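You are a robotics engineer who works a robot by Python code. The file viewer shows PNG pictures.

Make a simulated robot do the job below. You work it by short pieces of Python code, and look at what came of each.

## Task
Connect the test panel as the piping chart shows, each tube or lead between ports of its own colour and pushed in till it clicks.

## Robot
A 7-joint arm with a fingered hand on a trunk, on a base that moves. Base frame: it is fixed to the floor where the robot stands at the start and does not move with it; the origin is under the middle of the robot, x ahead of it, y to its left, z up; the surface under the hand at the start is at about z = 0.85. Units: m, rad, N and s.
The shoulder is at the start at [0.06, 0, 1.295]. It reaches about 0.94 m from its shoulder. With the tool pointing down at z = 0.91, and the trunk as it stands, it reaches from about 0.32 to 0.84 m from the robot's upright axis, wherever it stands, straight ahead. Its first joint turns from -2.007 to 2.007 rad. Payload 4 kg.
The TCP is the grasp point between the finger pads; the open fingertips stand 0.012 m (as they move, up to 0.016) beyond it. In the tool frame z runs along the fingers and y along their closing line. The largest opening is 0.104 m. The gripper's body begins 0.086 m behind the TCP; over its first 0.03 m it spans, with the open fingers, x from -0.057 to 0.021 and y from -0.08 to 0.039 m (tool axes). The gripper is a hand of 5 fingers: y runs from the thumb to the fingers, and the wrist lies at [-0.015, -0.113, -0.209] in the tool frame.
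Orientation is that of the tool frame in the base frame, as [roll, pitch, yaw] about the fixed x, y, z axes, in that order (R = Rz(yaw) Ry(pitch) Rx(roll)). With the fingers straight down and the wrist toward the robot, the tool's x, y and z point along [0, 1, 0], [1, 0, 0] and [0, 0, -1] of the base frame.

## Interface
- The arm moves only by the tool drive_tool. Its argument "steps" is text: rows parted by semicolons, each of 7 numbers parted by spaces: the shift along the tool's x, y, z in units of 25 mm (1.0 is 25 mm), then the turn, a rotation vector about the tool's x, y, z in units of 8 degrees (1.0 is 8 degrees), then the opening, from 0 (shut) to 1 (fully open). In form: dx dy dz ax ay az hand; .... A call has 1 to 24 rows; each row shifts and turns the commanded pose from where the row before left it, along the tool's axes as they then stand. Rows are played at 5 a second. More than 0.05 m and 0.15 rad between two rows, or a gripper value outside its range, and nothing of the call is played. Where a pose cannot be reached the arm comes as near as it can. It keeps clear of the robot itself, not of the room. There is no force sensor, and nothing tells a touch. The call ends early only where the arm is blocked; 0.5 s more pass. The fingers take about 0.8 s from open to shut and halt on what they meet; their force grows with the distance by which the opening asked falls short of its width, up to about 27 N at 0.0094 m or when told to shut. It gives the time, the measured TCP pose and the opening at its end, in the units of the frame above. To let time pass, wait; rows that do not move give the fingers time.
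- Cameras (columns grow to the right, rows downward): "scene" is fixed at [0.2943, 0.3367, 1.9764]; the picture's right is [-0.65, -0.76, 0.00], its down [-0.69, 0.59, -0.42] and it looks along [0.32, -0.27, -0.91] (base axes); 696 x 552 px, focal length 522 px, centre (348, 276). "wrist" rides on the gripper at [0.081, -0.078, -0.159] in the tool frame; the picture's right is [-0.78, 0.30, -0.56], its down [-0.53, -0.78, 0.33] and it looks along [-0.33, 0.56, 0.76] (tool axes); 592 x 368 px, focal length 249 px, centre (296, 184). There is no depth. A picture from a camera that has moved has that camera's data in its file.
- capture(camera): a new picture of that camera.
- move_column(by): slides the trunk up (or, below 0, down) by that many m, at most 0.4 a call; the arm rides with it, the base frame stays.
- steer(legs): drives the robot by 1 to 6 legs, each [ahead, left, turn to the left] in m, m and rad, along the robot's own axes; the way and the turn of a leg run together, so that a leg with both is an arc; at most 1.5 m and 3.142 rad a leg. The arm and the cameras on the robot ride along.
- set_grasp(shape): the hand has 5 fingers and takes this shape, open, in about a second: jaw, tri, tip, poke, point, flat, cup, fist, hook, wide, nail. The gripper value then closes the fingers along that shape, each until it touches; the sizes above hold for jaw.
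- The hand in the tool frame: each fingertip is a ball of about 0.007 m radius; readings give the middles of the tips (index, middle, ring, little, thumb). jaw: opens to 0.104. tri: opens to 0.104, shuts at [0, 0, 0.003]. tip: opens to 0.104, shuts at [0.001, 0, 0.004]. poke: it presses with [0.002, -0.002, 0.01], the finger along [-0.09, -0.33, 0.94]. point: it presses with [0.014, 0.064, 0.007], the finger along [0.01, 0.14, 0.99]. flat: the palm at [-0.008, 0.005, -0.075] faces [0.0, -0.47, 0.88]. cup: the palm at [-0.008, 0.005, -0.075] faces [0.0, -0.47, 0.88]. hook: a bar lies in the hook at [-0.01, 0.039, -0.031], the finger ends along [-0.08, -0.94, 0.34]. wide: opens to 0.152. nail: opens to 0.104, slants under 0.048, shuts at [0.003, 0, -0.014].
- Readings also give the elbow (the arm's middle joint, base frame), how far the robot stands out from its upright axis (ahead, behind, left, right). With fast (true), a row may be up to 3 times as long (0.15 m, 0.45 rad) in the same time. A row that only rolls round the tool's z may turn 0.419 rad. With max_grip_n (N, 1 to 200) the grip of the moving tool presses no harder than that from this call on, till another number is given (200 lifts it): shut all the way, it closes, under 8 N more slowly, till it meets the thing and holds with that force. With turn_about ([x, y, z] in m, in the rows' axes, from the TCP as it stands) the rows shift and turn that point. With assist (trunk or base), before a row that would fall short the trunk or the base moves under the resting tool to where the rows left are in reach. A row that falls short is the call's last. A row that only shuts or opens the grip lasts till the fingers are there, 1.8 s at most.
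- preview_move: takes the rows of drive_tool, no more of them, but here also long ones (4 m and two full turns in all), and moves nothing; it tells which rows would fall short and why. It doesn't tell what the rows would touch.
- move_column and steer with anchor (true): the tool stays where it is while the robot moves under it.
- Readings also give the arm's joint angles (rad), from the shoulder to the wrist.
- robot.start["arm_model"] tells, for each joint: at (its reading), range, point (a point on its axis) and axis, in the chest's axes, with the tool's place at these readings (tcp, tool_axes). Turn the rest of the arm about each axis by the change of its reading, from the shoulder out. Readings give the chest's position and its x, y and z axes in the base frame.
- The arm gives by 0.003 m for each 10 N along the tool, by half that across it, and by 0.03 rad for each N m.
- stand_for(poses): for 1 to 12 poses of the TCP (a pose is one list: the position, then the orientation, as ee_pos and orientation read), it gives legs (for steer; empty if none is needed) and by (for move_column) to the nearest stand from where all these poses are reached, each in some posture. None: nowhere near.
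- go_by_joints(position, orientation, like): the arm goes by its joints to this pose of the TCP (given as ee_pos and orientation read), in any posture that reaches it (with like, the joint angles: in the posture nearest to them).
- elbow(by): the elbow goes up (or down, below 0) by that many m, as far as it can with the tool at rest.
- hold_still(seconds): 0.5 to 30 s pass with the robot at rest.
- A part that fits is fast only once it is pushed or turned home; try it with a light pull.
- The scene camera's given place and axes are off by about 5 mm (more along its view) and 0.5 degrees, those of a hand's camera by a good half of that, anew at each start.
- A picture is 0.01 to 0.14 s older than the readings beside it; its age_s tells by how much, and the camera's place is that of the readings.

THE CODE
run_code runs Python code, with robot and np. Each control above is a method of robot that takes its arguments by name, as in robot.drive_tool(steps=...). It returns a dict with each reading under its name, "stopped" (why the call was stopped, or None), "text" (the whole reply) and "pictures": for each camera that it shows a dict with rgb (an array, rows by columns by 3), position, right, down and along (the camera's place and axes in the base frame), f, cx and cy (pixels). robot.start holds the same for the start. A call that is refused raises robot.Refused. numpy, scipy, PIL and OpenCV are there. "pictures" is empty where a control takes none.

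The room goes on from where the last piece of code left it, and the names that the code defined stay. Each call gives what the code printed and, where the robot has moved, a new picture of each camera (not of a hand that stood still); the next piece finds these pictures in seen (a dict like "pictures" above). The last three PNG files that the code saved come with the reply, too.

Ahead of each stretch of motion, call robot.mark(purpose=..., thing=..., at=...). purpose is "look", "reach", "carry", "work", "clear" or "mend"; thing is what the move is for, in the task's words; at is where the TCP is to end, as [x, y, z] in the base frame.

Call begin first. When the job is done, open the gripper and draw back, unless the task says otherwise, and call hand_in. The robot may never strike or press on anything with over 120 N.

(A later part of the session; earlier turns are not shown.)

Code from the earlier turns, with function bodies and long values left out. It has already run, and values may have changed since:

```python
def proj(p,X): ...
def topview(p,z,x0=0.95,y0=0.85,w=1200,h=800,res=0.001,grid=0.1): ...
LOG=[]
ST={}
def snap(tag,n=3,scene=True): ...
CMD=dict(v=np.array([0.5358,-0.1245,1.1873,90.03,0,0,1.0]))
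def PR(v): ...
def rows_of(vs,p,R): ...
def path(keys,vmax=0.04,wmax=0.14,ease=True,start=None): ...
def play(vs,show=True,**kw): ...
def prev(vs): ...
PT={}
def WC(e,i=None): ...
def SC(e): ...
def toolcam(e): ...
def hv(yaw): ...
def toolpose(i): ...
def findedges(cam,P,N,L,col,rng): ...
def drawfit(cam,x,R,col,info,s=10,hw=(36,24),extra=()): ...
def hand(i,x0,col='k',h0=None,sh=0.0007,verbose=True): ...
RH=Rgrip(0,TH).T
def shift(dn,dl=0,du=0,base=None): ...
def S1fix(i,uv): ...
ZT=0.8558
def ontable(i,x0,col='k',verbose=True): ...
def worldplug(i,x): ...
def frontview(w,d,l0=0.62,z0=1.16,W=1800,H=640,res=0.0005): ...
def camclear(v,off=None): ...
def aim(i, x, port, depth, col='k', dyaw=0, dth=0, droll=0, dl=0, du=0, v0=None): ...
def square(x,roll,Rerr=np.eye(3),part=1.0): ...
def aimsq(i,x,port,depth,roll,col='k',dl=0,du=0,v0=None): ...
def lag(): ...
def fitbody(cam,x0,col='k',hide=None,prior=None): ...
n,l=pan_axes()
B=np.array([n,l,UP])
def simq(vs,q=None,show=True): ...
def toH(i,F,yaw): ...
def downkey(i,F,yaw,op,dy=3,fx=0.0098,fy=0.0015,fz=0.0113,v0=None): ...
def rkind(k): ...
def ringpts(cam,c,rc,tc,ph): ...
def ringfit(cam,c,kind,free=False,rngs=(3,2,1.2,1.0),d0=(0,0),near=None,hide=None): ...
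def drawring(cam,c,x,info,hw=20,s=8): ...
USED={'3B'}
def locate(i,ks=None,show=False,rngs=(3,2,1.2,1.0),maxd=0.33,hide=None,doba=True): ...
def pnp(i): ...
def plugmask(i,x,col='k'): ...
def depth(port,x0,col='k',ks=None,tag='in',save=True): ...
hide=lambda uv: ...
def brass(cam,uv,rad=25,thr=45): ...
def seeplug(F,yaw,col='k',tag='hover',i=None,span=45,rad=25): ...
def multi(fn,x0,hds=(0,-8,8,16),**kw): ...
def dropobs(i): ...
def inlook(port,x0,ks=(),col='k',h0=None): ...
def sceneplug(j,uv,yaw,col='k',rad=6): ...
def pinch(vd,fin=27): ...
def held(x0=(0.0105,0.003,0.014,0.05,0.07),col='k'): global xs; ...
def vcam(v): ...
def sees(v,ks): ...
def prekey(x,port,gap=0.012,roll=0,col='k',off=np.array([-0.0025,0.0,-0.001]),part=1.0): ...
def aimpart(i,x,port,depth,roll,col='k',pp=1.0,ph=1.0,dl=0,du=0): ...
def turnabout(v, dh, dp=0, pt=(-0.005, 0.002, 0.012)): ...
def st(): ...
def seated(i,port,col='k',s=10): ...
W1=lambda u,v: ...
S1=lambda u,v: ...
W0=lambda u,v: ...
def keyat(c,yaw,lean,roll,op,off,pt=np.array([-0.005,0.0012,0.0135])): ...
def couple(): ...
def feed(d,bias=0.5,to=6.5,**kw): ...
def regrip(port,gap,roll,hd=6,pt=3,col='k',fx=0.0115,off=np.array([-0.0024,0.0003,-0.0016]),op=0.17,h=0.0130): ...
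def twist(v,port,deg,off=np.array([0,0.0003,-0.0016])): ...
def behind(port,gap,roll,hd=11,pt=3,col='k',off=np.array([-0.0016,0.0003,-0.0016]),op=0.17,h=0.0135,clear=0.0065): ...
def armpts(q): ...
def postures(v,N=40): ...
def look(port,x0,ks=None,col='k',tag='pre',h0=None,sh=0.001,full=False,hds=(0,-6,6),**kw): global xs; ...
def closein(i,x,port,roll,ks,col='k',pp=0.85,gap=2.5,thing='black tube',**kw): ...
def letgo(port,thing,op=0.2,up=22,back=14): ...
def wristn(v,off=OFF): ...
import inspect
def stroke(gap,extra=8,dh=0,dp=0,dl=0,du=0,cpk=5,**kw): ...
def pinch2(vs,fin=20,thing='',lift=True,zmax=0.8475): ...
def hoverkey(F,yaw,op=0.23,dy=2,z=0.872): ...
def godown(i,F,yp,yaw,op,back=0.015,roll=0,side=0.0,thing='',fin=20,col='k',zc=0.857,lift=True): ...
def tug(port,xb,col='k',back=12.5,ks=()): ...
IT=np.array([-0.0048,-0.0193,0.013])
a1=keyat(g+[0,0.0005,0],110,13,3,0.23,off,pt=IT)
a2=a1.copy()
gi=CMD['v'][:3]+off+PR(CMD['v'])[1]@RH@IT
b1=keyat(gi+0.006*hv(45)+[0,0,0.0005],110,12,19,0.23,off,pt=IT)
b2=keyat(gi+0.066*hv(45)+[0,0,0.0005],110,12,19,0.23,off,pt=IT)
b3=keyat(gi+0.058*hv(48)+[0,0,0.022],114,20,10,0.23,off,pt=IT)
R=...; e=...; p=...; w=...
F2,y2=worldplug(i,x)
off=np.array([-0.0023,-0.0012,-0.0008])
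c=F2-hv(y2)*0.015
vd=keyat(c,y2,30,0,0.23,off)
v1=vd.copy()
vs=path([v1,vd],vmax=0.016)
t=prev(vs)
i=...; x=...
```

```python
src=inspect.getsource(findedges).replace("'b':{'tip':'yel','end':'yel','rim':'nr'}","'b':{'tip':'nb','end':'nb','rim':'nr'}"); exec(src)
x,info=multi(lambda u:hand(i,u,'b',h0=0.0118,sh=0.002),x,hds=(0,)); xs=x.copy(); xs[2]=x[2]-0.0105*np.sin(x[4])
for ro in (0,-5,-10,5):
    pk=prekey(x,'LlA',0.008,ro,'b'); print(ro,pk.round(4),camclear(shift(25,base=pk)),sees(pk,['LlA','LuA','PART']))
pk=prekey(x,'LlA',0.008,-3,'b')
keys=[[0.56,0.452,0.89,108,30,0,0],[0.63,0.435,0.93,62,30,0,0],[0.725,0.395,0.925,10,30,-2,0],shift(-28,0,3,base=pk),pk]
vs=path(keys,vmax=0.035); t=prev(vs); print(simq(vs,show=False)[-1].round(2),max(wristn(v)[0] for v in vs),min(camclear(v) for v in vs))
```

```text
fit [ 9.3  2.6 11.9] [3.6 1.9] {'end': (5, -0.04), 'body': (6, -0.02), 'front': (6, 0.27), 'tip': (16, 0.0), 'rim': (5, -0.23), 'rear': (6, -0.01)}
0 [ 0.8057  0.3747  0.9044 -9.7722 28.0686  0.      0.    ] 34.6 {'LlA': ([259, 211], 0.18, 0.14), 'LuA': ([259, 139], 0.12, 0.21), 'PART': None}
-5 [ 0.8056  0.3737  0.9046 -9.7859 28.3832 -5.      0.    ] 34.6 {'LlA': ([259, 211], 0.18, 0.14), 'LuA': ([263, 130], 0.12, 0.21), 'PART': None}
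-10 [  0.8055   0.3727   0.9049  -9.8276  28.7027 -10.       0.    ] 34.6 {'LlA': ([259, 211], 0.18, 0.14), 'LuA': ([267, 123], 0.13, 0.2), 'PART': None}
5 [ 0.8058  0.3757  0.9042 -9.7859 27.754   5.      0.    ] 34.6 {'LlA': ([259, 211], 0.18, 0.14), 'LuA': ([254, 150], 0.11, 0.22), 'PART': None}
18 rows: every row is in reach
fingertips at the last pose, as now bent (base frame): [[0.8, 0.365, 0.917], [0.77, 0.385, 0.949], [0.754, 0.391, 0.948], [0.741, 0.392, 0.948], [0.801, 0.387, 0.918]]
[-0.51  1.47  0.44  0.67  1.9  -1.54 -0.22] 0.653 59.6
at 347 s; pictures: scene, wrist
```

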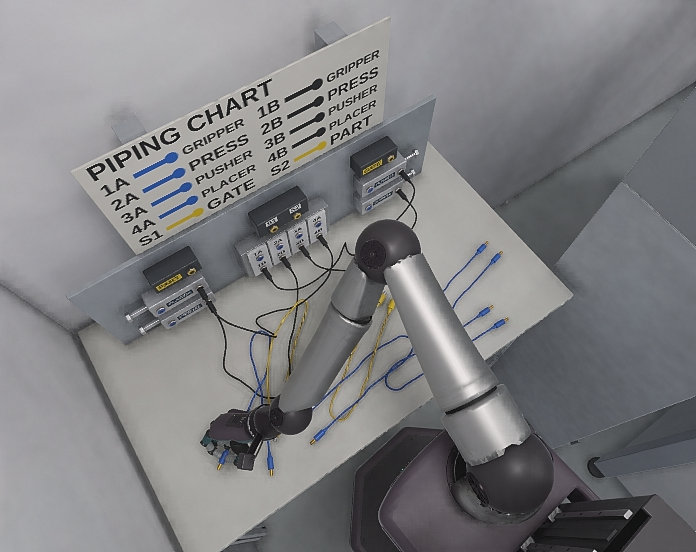

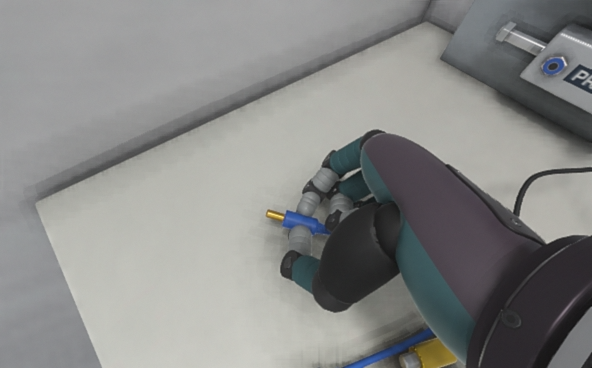

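```python
xg=x.copy(); xg[4]+=np.radians(1.5)
pk=prekey(xg,'LlA',0.008,2,'b')
keys=[[0.56,0.452,0.89,108,30,0,0],[0.63,0.435,0.935,62,30,0,0],[0.725,0.40,0.93,10,30,1,0],shift(-28,0,3,base=pk),pk]
vs=path(keys,vmax=0.035); t=prev(vs+[shift(32,base=pk)])
if 'every row is in reach' in t:
    robot.mark(purpose='carry',thing='blue tube to the PRESS cylinder',at=[float(a) for a in pk[:3]])
    play(vs,max_grip_n=20); i,x,d=look('LlA',x,['LlA','LuA'],'b',sh=0.0015,hds=(0,))
```

```text
19 rows: every row is in reach
fingertips at the last pose, as now bent (base frame): [[0.832, 0.362, 0.917], [0.803, 0.379, 0.951], [0.787, 0.384, 0.951], [0.774, 0.386, 0.951], [0.834, 0.384, 0.919]]
t 351.2 pos [0.8028 0.3755 0.903 ] err mm [-2.6  0.4 -1.6] deg [-0.23 -0.01  0.28] open 0.0054 q [-0.3   1.55  1.01  0.78  1.41 -1.67 -0.17] elb [0.5359, 0.2231, 1.2122] chest [0.1421, 0.1216, 1.2065]
fit [ 9.2  2.3 11.8] [2.9 5.3] {'end': (5, 0.11), 'body': (9, -0.09), 'front': (6, 0.0), 'tip': (16, -0.09), 'rim': (5, -0.01), 'rear': (6, 0.06)}
resid {'LuA': [-0.0, 0.0]} nz [-0.4  0.3 -0.   0.1  0.1  0. ]
tip end - hole (in, left, up) mm [-7.8 -0.9 -0.6]  heading/pitch deg [-0.6  2. ]
 tips [[-3.6, -8.9, 14.1], [-5.9, 13.5, 14.0]] height at pinch 10.5 op 0.0054 lag [-2.6  0.1 -1.6]
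at 351 s; pictures: scene, wrist, fit.png
```

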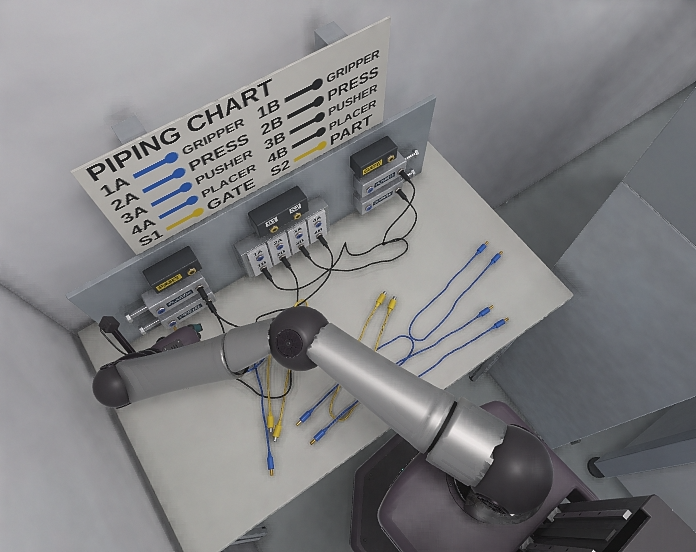

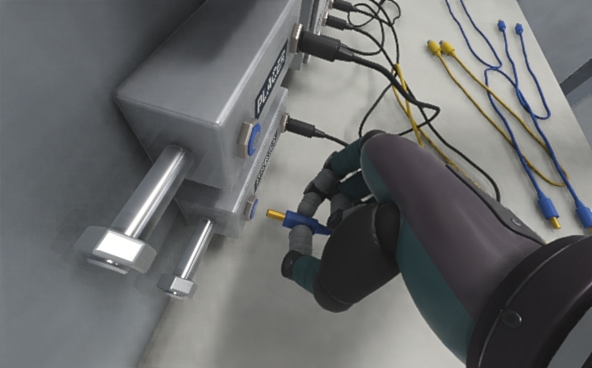

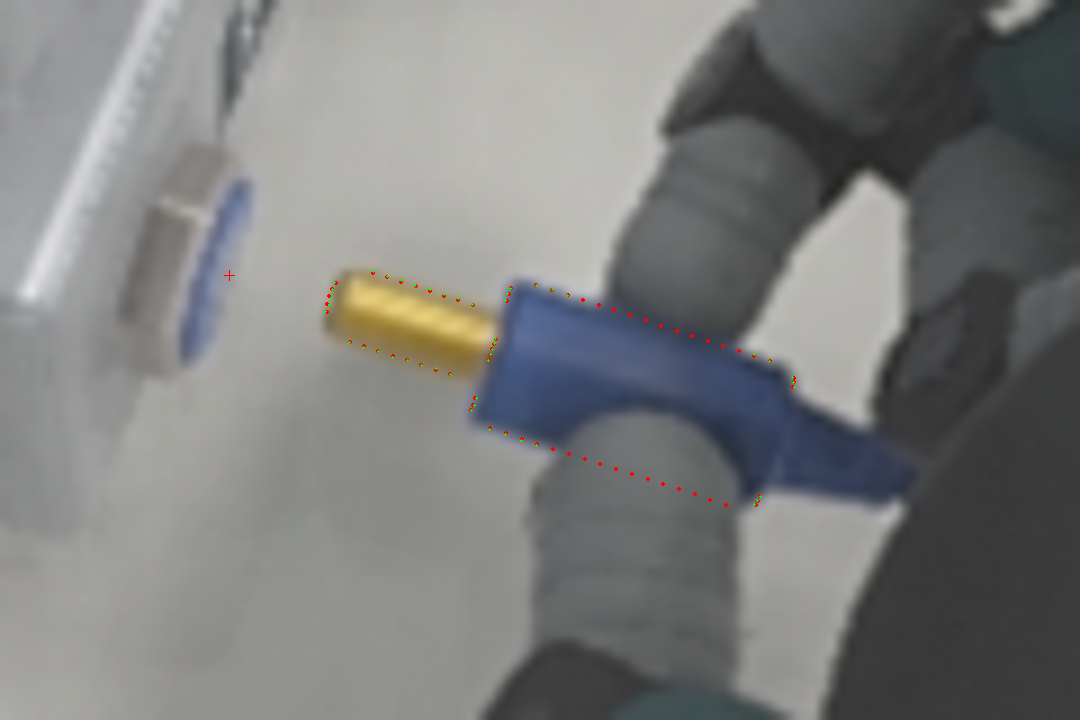

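```python
robot.mark(purpose='work',thing='blue tube into the PRESS port',at=[float(a) for a in shift(21)[:3]])
feed(d,bias=0.3,to=5.5,show=False); st()
i,xb,d=inlook('LlA',x,col='b')
```

```text
lag [-5.5 -1.5 -2.2] pos [768.2 459.  902.3] tips [[-1.0, -9.6, 14.8], [-7.1, 12.0, 14.0]] op 0.0055
in hand [ 6.8  1.9 11.9] [3.3 6.6] tips [[-1.0, -9.6, 14.8], [-7.1, 12.0, 14.0]] lag [-5.5 -1.5 -2.2] op 0.0055
tip end - hole (in, left, up) mm [-0.2  1.7 -0.8]  heading/pitch deg [-0.5  3.1]
body gap mm 13.7
at 353 s; pictures: scene, wrist, fit.png
```

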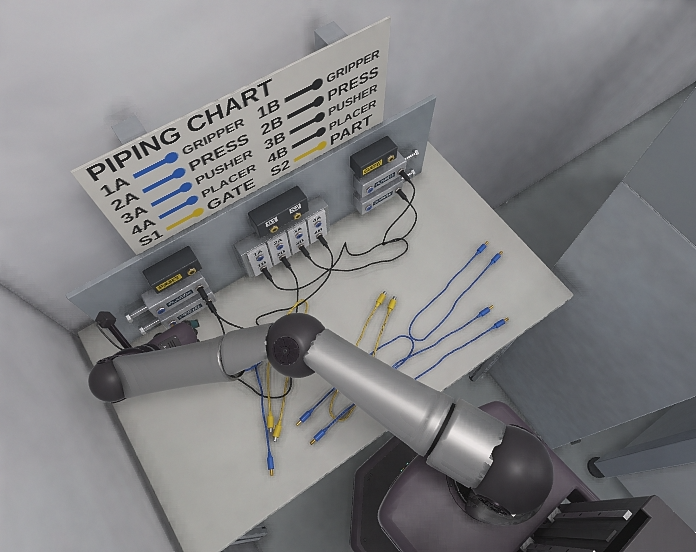

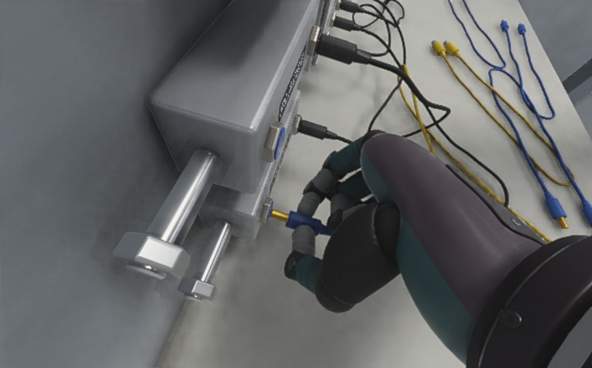

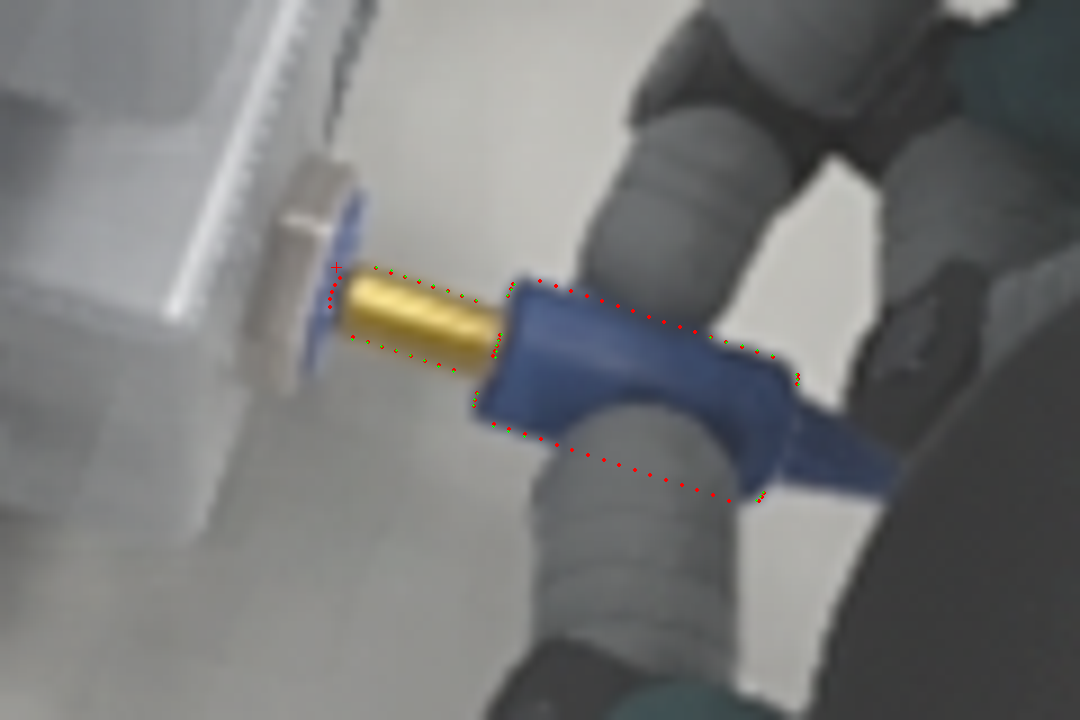

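```python
cp=couple()
play([shift(-3.5,-0.4,0.4),shift(-4,-1.3,0.8),shift(-2.0,-1.3,0.8),shift(0,-1.3,0.8)],show=False); st()
i,xb,d=inlook('LlA',xb,col='b')
```

```text
lag [-3.1  0.1 -1.3] pos [770.5 459.2 904. ] tips [[-2.5, -8.9, 13.8], [-7.1, 12.0, 14.0]] op 0.0056
in hand [ 6.9  1.7 12.5] [-0.2  7. ] tips [[-2.5, -8.9, 13.8], [-7.1, 12.0, 14.0]] lag [-3.1  0.1 -1.3] op 0.0056
tip end - hole (in, left, up) mm [ 0.4 -1.3  2.9]  heading/pitch deg [-4.1  3.5]
body gap mm 13.0
at 354 s; pictures: scene, wrist, fit.png
```

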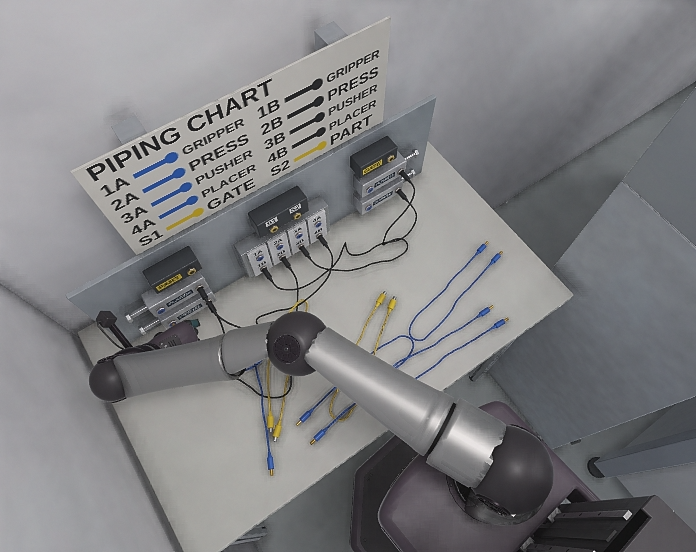

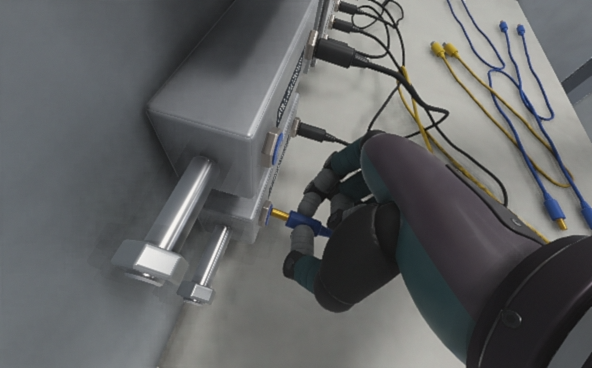

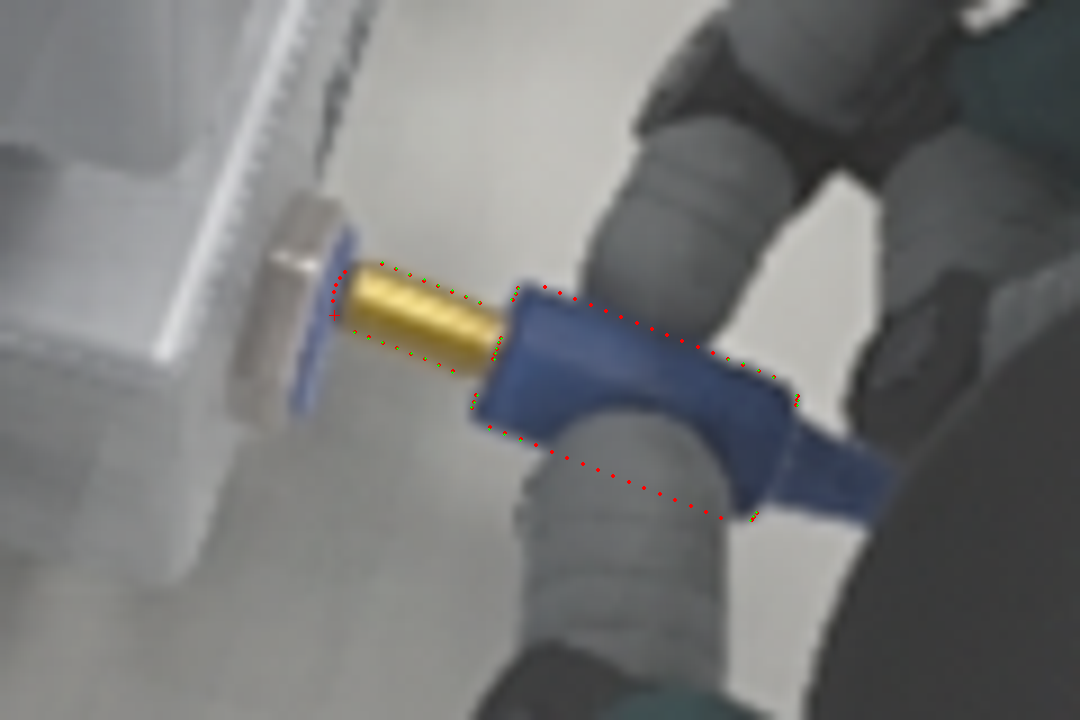

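```python
xx=xb.copy(); xx[0]+=0.0006
v=aimpart(i,xx,'LlA',-2.5,2,'b',pp=0.85); print(((v-CMD['v'])[:3]@B.T*1e3).round(1),(v-CMD['v'])[3:6].round(1))
play([shift(-3.0),v,v],show=False)
i,x,d=look('LlA',xx,['LlA','LuA'],'b',sh=0.001,hds=(0,))
```

```text
[-4.  -0.3 -1.9] [ 4.  -2.5  0. ]
fit [ 8.6  1.4 11.6] [ 1.5 10.2] {'end': (5, 0.11), 'body': (7, -0.08), 'front': (6, 0.0), 'tip': (16, -0.08), 'rim': (5, -0.02), 'rear': (6, 0.1)}
resid {'LuA': [0.0, 0.0]} nz [ 0.2  0.3  0.   0.1 -0.1 -0. ]
tip end - hole (in, left, up) mm [ 0.7 -0.9 -0.5]  heading/pitch deg [1.9 4.2]
 tips [[-2.3, -8.8, 13.7], [-5.7, 12.0, 14.0]] height at pinch 9.4 op 0.0054 lag [-0.9 -2.1  0.2]
at 355 s; pictures: scene, wrist, fit.png
```

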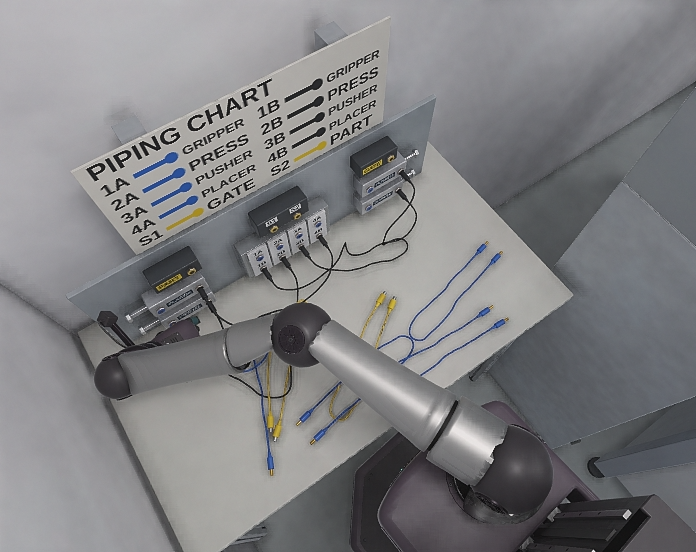

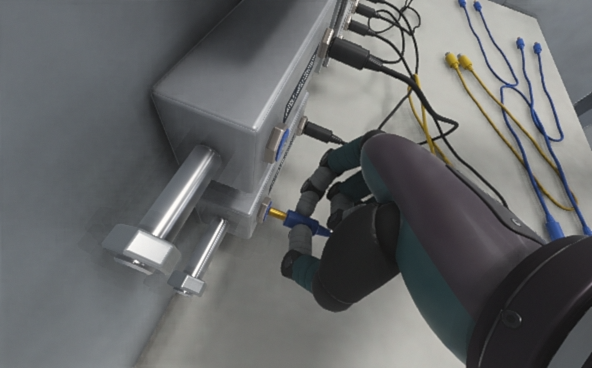

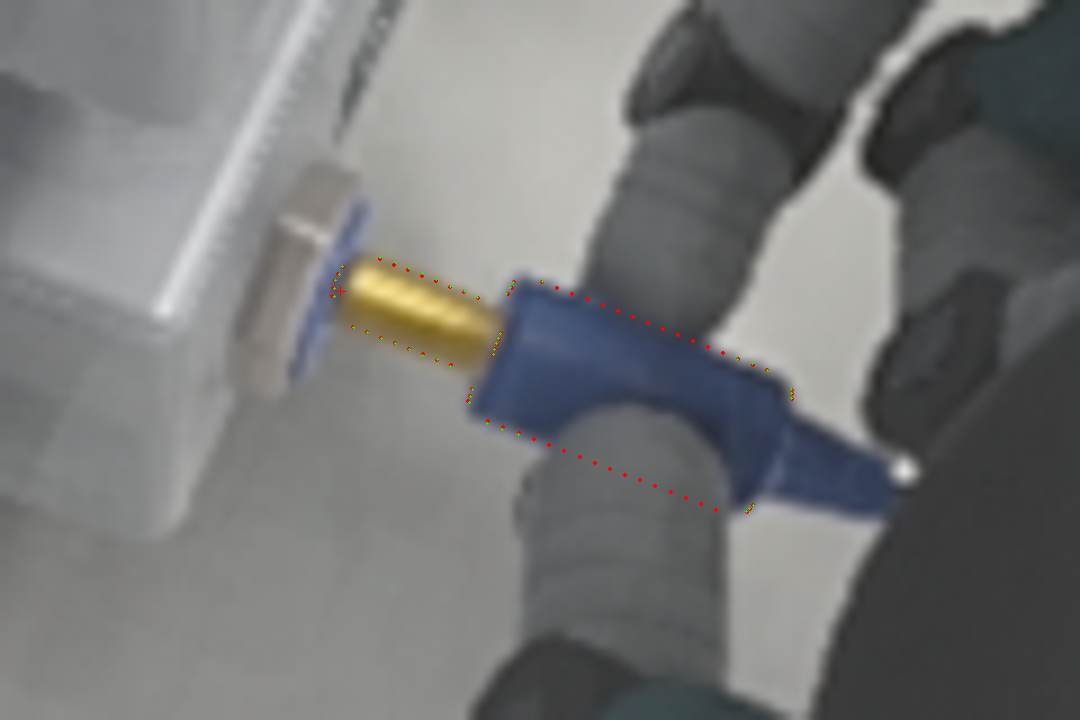

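```python
play([shift(2.0,0.3,0),shift(4.5,0.3,-0.2),shift(6.0,0.3,-0.4)],show=False); st()
i,xb,d=inlook('LlA',x,col='b')
```

```text
lag [-2.9 -1.5 -0.9] pos [772.7 457.7 902.1] tips [[-3.5, -9.5, 13.2], [-6.6, 12.3, 14.2]] op 0.0055
in hand [ 7.5  1.5 11.9] [-0.   9.2] tips [[-3.5, -9.5, 13.2], [-6.6, 12.3, 14.2]] lag [-2.9 -1.5 -0.9] op 0.0055
tip end - hole (in, left, up) mm [ 3.7  0.3 -0.7]  heading/pitch deg [0.4 3.1]
body gap mm 9.8
at 357 s; pictures: scene, wrist, fit.png
```

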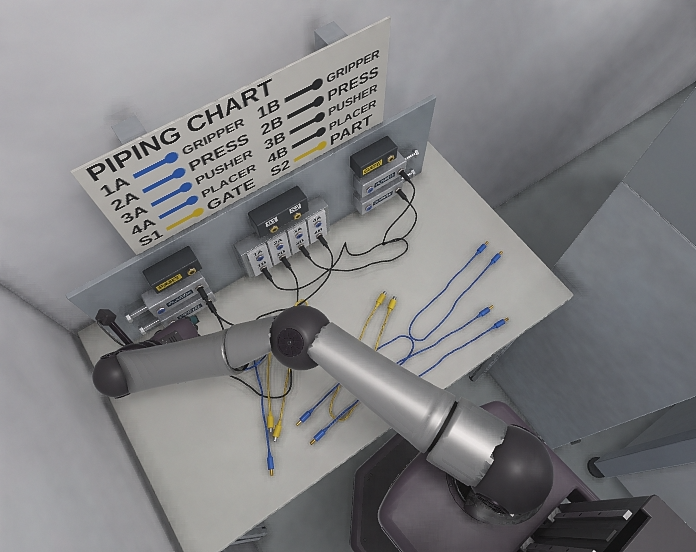

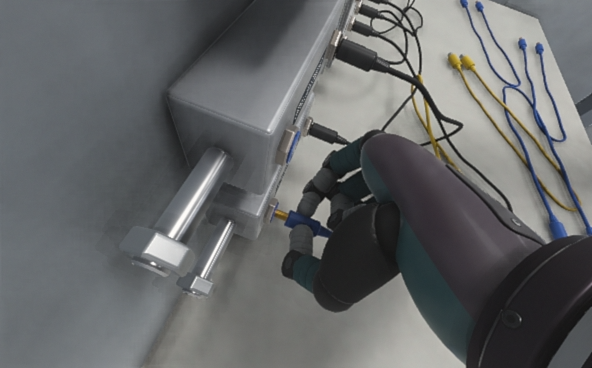

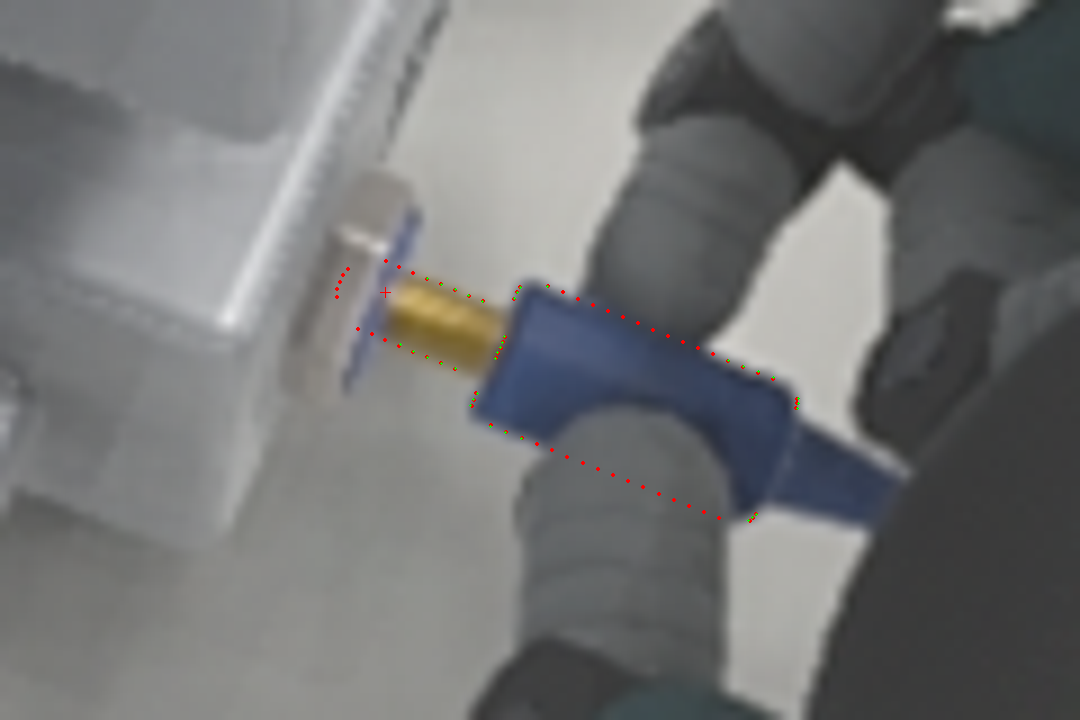

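```python
stroke(9.8,8,dh=2,dp=1.5,dl=0,du=0.2)
x0=xb.copy(); x0[0]-=0.002
i,xb,d=inlook('LlA',x0,col='b')
```

```text
lag [-10.   -0.8  -1.5] pos [783.1 458.9 900.5] tips [[-4.7, -9.3, 14.5], [-8.6, 11.3, 15.1]] op 0.0071
fit failed Singular matrix
in hand [ 5.5  1.5 11.9] [-0.   9.2] tips [[-4.7, -9.3, 14.5], [-8.6, 11.3, 15.1]] lag [-10.   -0.8  -1.5] op 0.0071
tip end - hole (in, left, up) mm [13.5  1.7 -2. ]  heading/pitch deg [-1.6  1.4]
body gap mm -0.0
at 358 s; pictures: scene, wrist, fit.png
```

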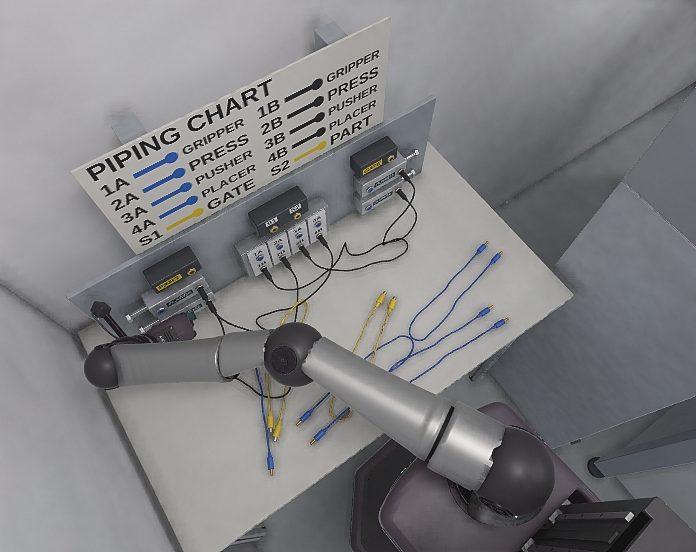

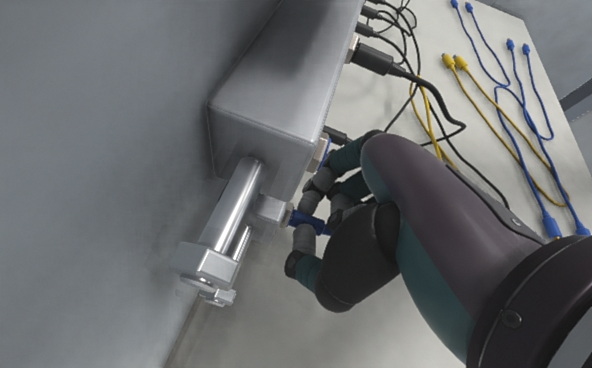

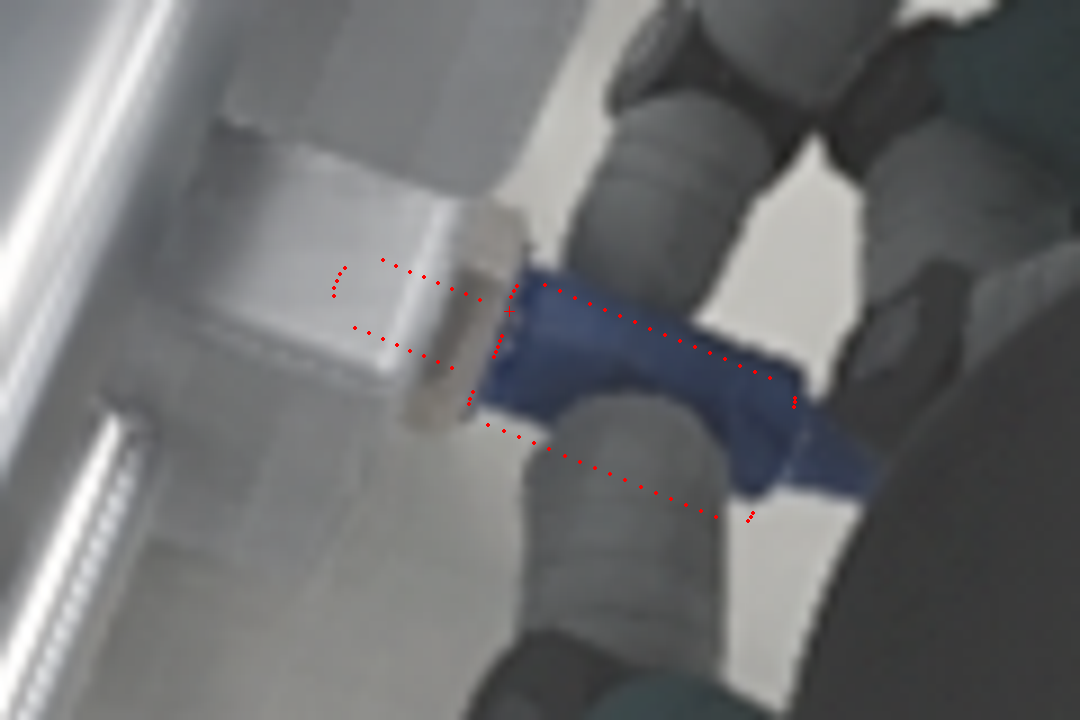

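```python
def inport(port,gap=0.7):
    M=ST['R']@RH; f=M.T@(PT[port]-gap*1e-3*n-ST['p']); a=M.T@n; return np.r_[f,np.arctan2(a[1],a[0]),np.arcsin(a[2])]
def tug(port,col='k',back=12.5):
    cp=couple(); z=shift(-back,*(-cp*6))
    play([shift(1.0,*(cp*0.7)),shift(-5,*(-cp*2.8)),z,z],show=False); st()
    return homelook(port,col)
def homelook(port,col='k',gap=0.7):
    global xs
    x0=inport(port,gap); xs=xs.copy(); return inlook(port,x0,(),col,h0=x0[2]-0.0105*np.sin(x0[4]))
i,xc,d=tug('LlA','b',back=13)
e=snap('now'); j=len(LOG)-1; s=SC(e)
topview(s,0.853,x0=0.95,y0=0.6,w=1400,h=860,res=0.00072,grid=0.1).save('s.png')
```

```text
lag [ 2.  -1.2 -2. ] pos [782.1 458.5 901.8] tips [[-2.4, -9.0, 14.7], [-6.3, 12.7, 14.5]] op 0.0063
in hand [ 7.1  2.2 14. ] [1.2 7.5] tips [[-2.4, -9.0, 14.7], [-6.3, 12.7, 14.5]] lag [ 2.  -1.2 -2. ] op 0.0063
tip end - hole (in, left, up) mm [14.3 -0.3  1.8]  heading/pitch deg [-0.4  0.1]
body gap mm -0.8
at 359 s; pictures: scene, wrist, fit.png, s.png
```

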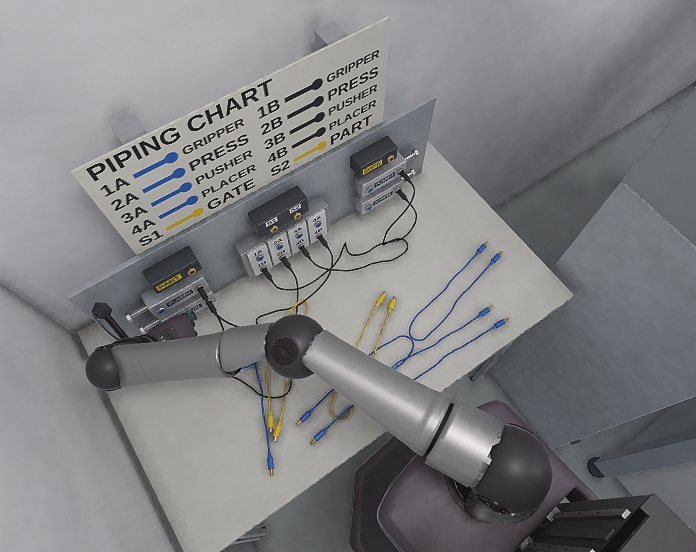

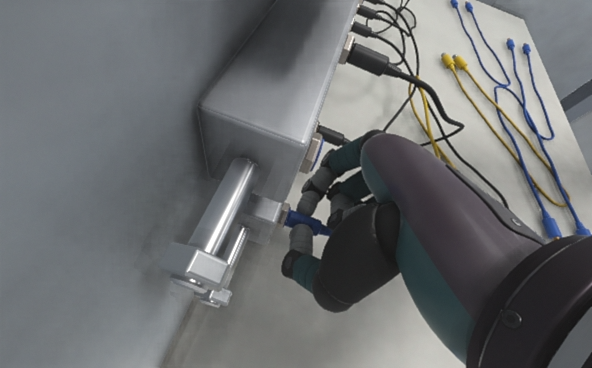

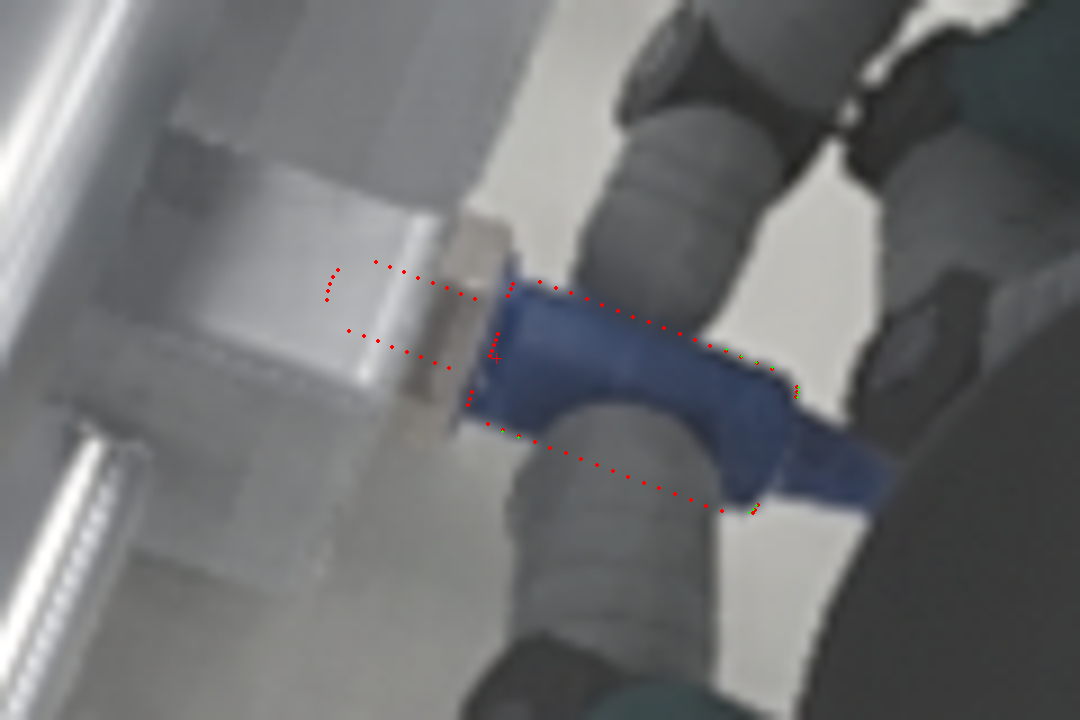

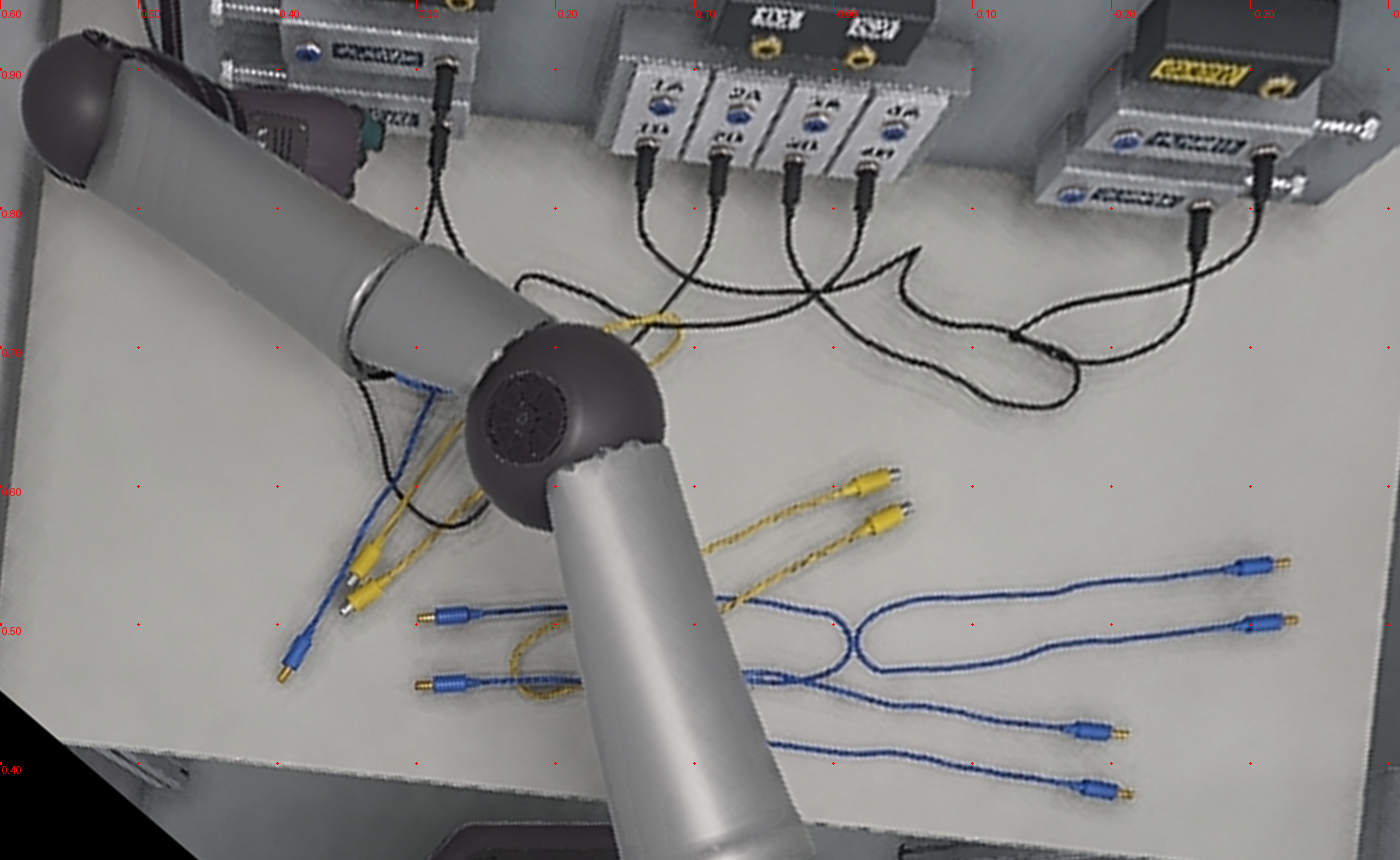

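```python
def letgo(port,thing,op=0.2,up=22,back=16,relax=2.5):
    vo=shift(relax); vo[6]=op; u=B@(PR(vo)[1]@RH[:,2]); k1=shift(-back,u[1]*up,u[2]*up,base=vo)
    robot.mark(purpose='clear',thing=thing+' in port '+port,at=[float(a) for a in k1[:3]]); play([vo],show=False,max_grip_n=200); USED.add(port); return k1
def reachok(vs,start=None):
    st_=CMD['v'] if start is None else start
    idx=np.unique(np.linspace(0,len(vs)-1,min(24,len(vs))).round().astype(int))
    t=robot.preview_move(steps='; '.join(rows_of([vs[k] for k in idx],*PR(CMD['v']))))['text']
    if 'every row is in reach' not in t: print(t); return False
    return True
Fg,yg=sceneplug(j,proj(s,[0.466,0.395,ZT]),148,'b',rad=5)
hov=hoverkey(Fg,yg,0.23,0)
mids=[[0.70,0.385,0.965,20,30,0,0.21],[0.58,0.39,0.955,90,30,0,0.22],[hov[0]+0.008,hov[1]-0.002,0.897,hov[3]-7,30,0,0.23],hov]
vs=path([shift(-14,0,22)]+mids,vmax=0.04)
if reachok(vs):
    print(simq(vs,show=False)[-1].round(2))
    k1=letgo('LlA','blue tube',relax=3); vs=path([k1]+mids,vmax=0.04)
    robot.mark(purpose='reach',thing='blue tube, plug for 2A',at=[float(a) for a in hov[:3]])
    play(vs); e=snap('hover'); i=len(LOG)-1
    x,info=multi(lambda u:ontable(i,u,'b'),toH(i,Fg,yg)); F2,y2=worldplug(i,x); print(F2.round(4),y2)
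    drawfit(toolcam(e),x,RH,'b',info,s=8,hw=(60,45)).save('fit.png')
```

```text
scene plug front [0.4696 0.3923 0.8558] heading 149.0
[ 0.49  1.4   0.9   2.01 -0.92  0.12 -0.09]
t 365.7 pos [0.4813 0.3866 0.8714] err mm [-0.5 -0.3 -0.6] deg [-0.26 -0.08 -0.21] open 0.0233 q [ 0.43  1.33  0.83  2.01 -0.08  0.07 -0.87] elb [0.5099, -0.0253, 1.2923] chest [0.1415, 0.1202, 1.206]
fit [ 10.3   0.5 -16.4] [ 1.3 -0. ] {'end': (5, -0.14), 'body': (18, -0.05), 'front': (6, 0.13), 'tip': (16, -0.03), 'rim': (5, -0.2), 'rear': (3, -0.52)}
[0.4697 0.3927 0.8558] 150.14596215462853
at 366 s; pictures: scene, wrist, fit.png
```

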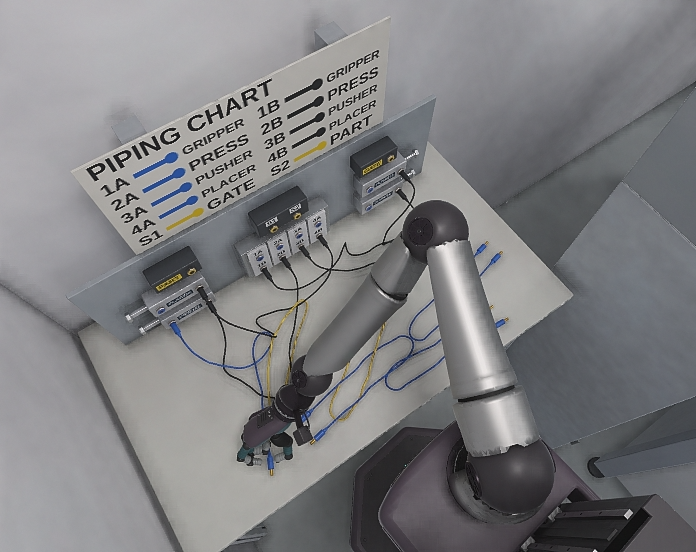

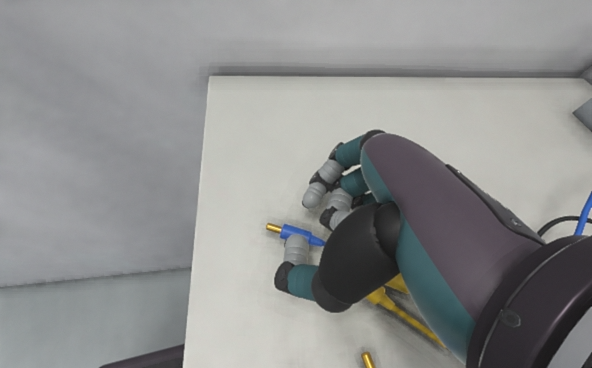

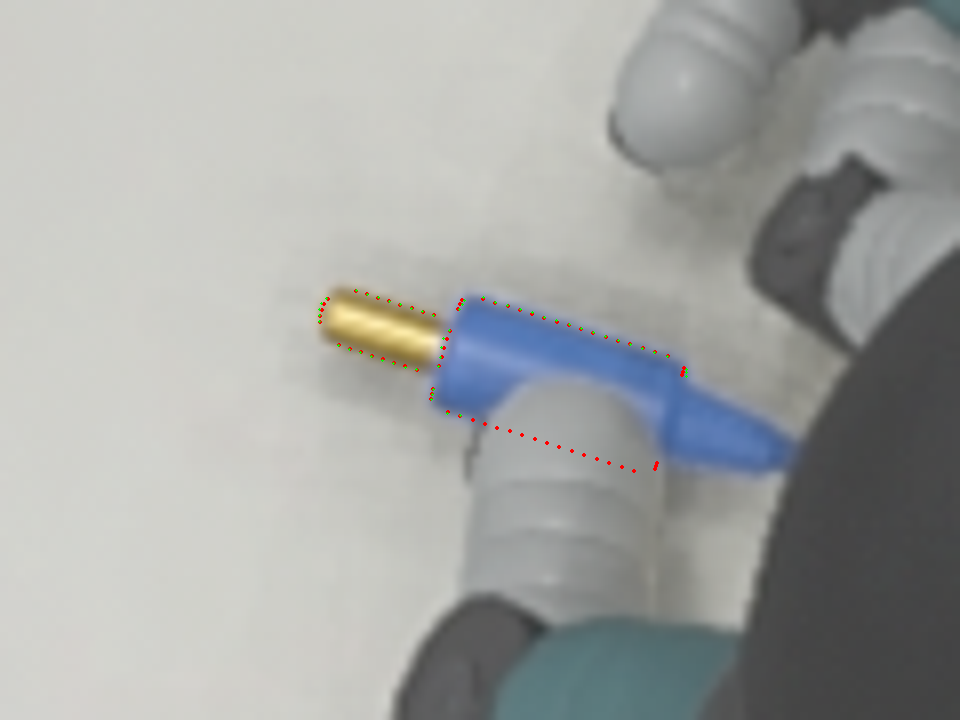

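```python
if godown(i,F2,y2,150,0.23,thing='blue tube, plug for 2A',col='b'): i,x=held((0.0095,0.0023,0.012,0.02,0.03),'b')
```

```text
t 366.7 pos [0.4811 0.3881 0.8441] err mm [-0.9  0.3  0.8] deg [-0.29  0.06  0.1 ] open 0.0235 q [ 0.42  1.41  0.8   1.96 -0.12  0.07 -0.9 ] elb [0.514, -0.0185, 1.2676] chest [0.1416, 0.1202, 1.2061]
t 369.0 pos [0.4807 0.3871 0.8607] err mm [-1.3 -0.7 -0.6] deg [-0.33  0.08 -0.04] open 0.005 q [ 0.42  1.36  0.82  1.99 -0.1   0.08 -0.88] elb [0.5121, -0.0218, 1.2817] chest [0.1416, 0.1202, 1.206]
fit [ 9.9  3.1 12.2] [3.4 1.3] {'end': (5, -0.04), 'body': (8, -0.02), 'front': (6, 0.19), 'tip': (16, 0.14), 'rim': (5, -0.12), 'rear': (4, -0.01)}
tips [[-3.6, -8.6, 13.5], [-5.8, 12.2, 13.7]] op 0.005
at 369 s; pictures: scene, wrist, fit.png
```

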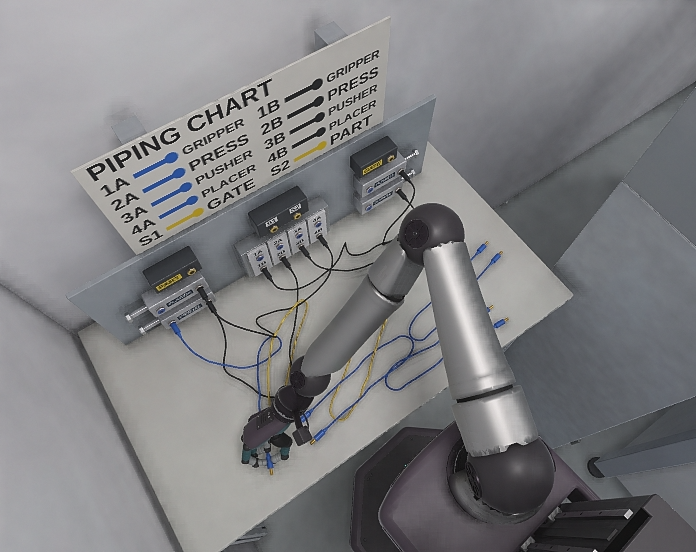

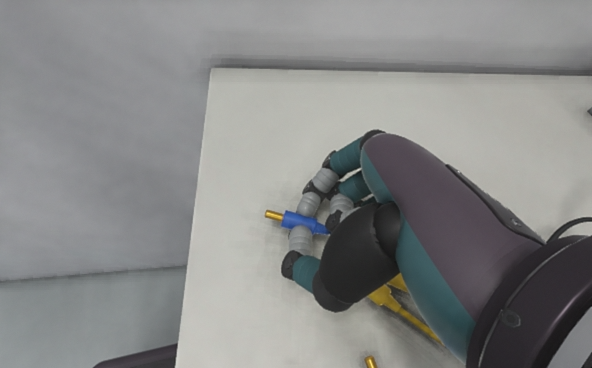

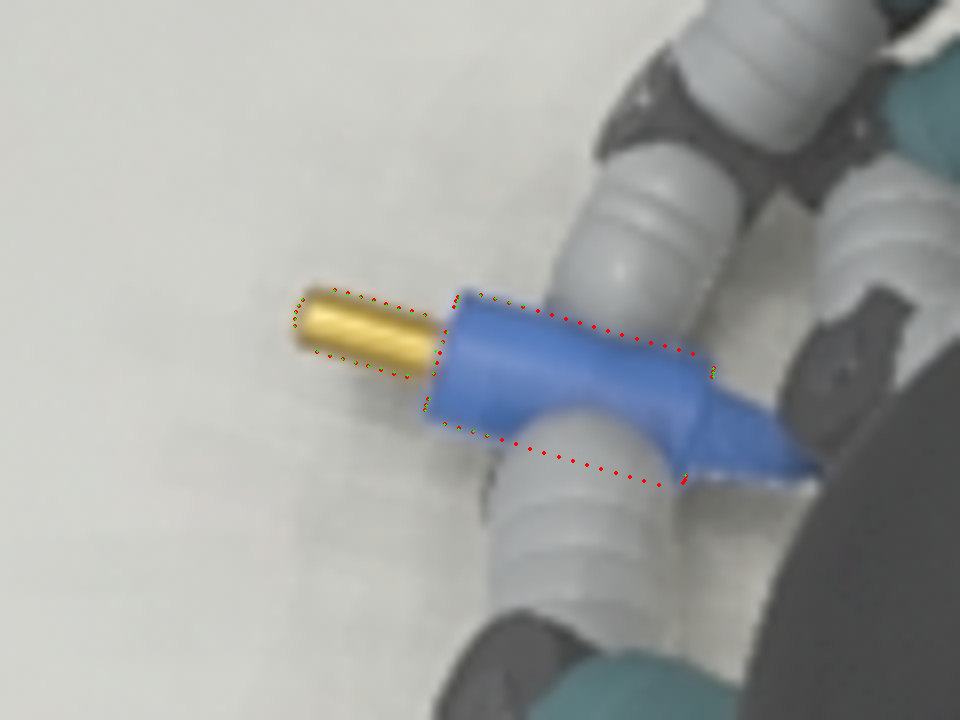

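```python
xg=x.copy(); xg[4]+=np.radians(3); xg[3]-=np.radians(0.5)
pk=prekey(xg,'2A',0.006,0,'b'); print(pk.round(4),camclear(shift(24,base=pk)),sees(pk,['1A','2A','3A','4A','S1','S2']))
keys=[[0.49,0.38,0.895,144,30,0,0],[0.555,0.30,0.985,95,30,0,0],[0.63,0.18,1.0,35,29,0,0],[0.72,0.115,0.98,-4,27,0,0],shift(-22,0,2,base=pk),pk]
vs=path(keys,vmax=0.04); print(reachok(vs+[shift(30,base=pk)])); simq(vs[::2]);
```

```text
[ 0.7769  0.0971  0.96   -9.0552 25.7382  0.      0.    ] 27.8 {'1A': ([233, 283], 0.16, 0.11), '2A': ([260, 211], 0.18, 0.1), '3A': ([281, 159], 0.21, 0.09), '4A': ([296, 119], 0.24, 0.08), 'S1': ([267, 138], 0.11, 0.16), 'S2': ([298, 69], 0.15, 0.12)}
True
[  0.486   0.384   0.88  147.111  30.      0.   ] [ 0.45  1.31  0.84  2.02 -0.08  0.06 -0.85] 0.0
[  0.506   0.362   0.93  132.007  30.      0.   ] [ 0.57  1.16  0.9   2.17  0.04 -0.1  -0.73] 0.0
[  0.527   0.337   0.962 116.597  30.      0.   ] [ 0.66  1.05  0.96  2.28  0.15 -0.27 -0.62] 0.0
[  0.547   0.311   0.981 101.187  30.      0.   ] [ 0.71  0.96  1.    2.36  0.28 -0.44 -0.5 ] 0.0
[ 0.566  0.283  0.989 85.778 29.968  0.   ] [ 0.72  0.92  1.01  2.4   0.4  -0.63 -0.39] 0.0
[ 0.584  0.251  0.994 70.369 29.788  0.   ] [ 0.69  0.88  1.02  2.42  0.56 -0.81 -0.27] 0.0
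[ 0.602  0.219  0.998 54.963 29.49   0.   ] [ 0.64  0.84  1.    2.4   0.74 -0.95 -0.16] 0.0
[ 0.623  0.188  1.    39.558 29.118  0.   ] [ 0.56  0.82  0.96  2.33  0.95 -1.06 -0.06] 0.0
[ 0.648  0.162  0.998 24.155 28.681  0.   ] [ 0.45  0.82  0.89  2.21  1.17 -1.14 -0.  ] 0.0
[ 0.68   0.139  0.992  8.758 28.019  0.   ] [ 0.34  0.86  0.8   2.02  1.38 -1.2   0.03] 0.0
[ 0.73   0.109  0.975 -6.203 26.565  0.   ] [ 0.25  0.96  0.69  1.74  1.57 -1.26 -0.03] 0.0
[ 0.777  0.097  0.96  -9.055 25.738  0.   ] [ 0.21  1.05  0.62  1.53  1.62 -1.25 -0.14] 0.0
at 369 s; pictures: scene, wrist
```

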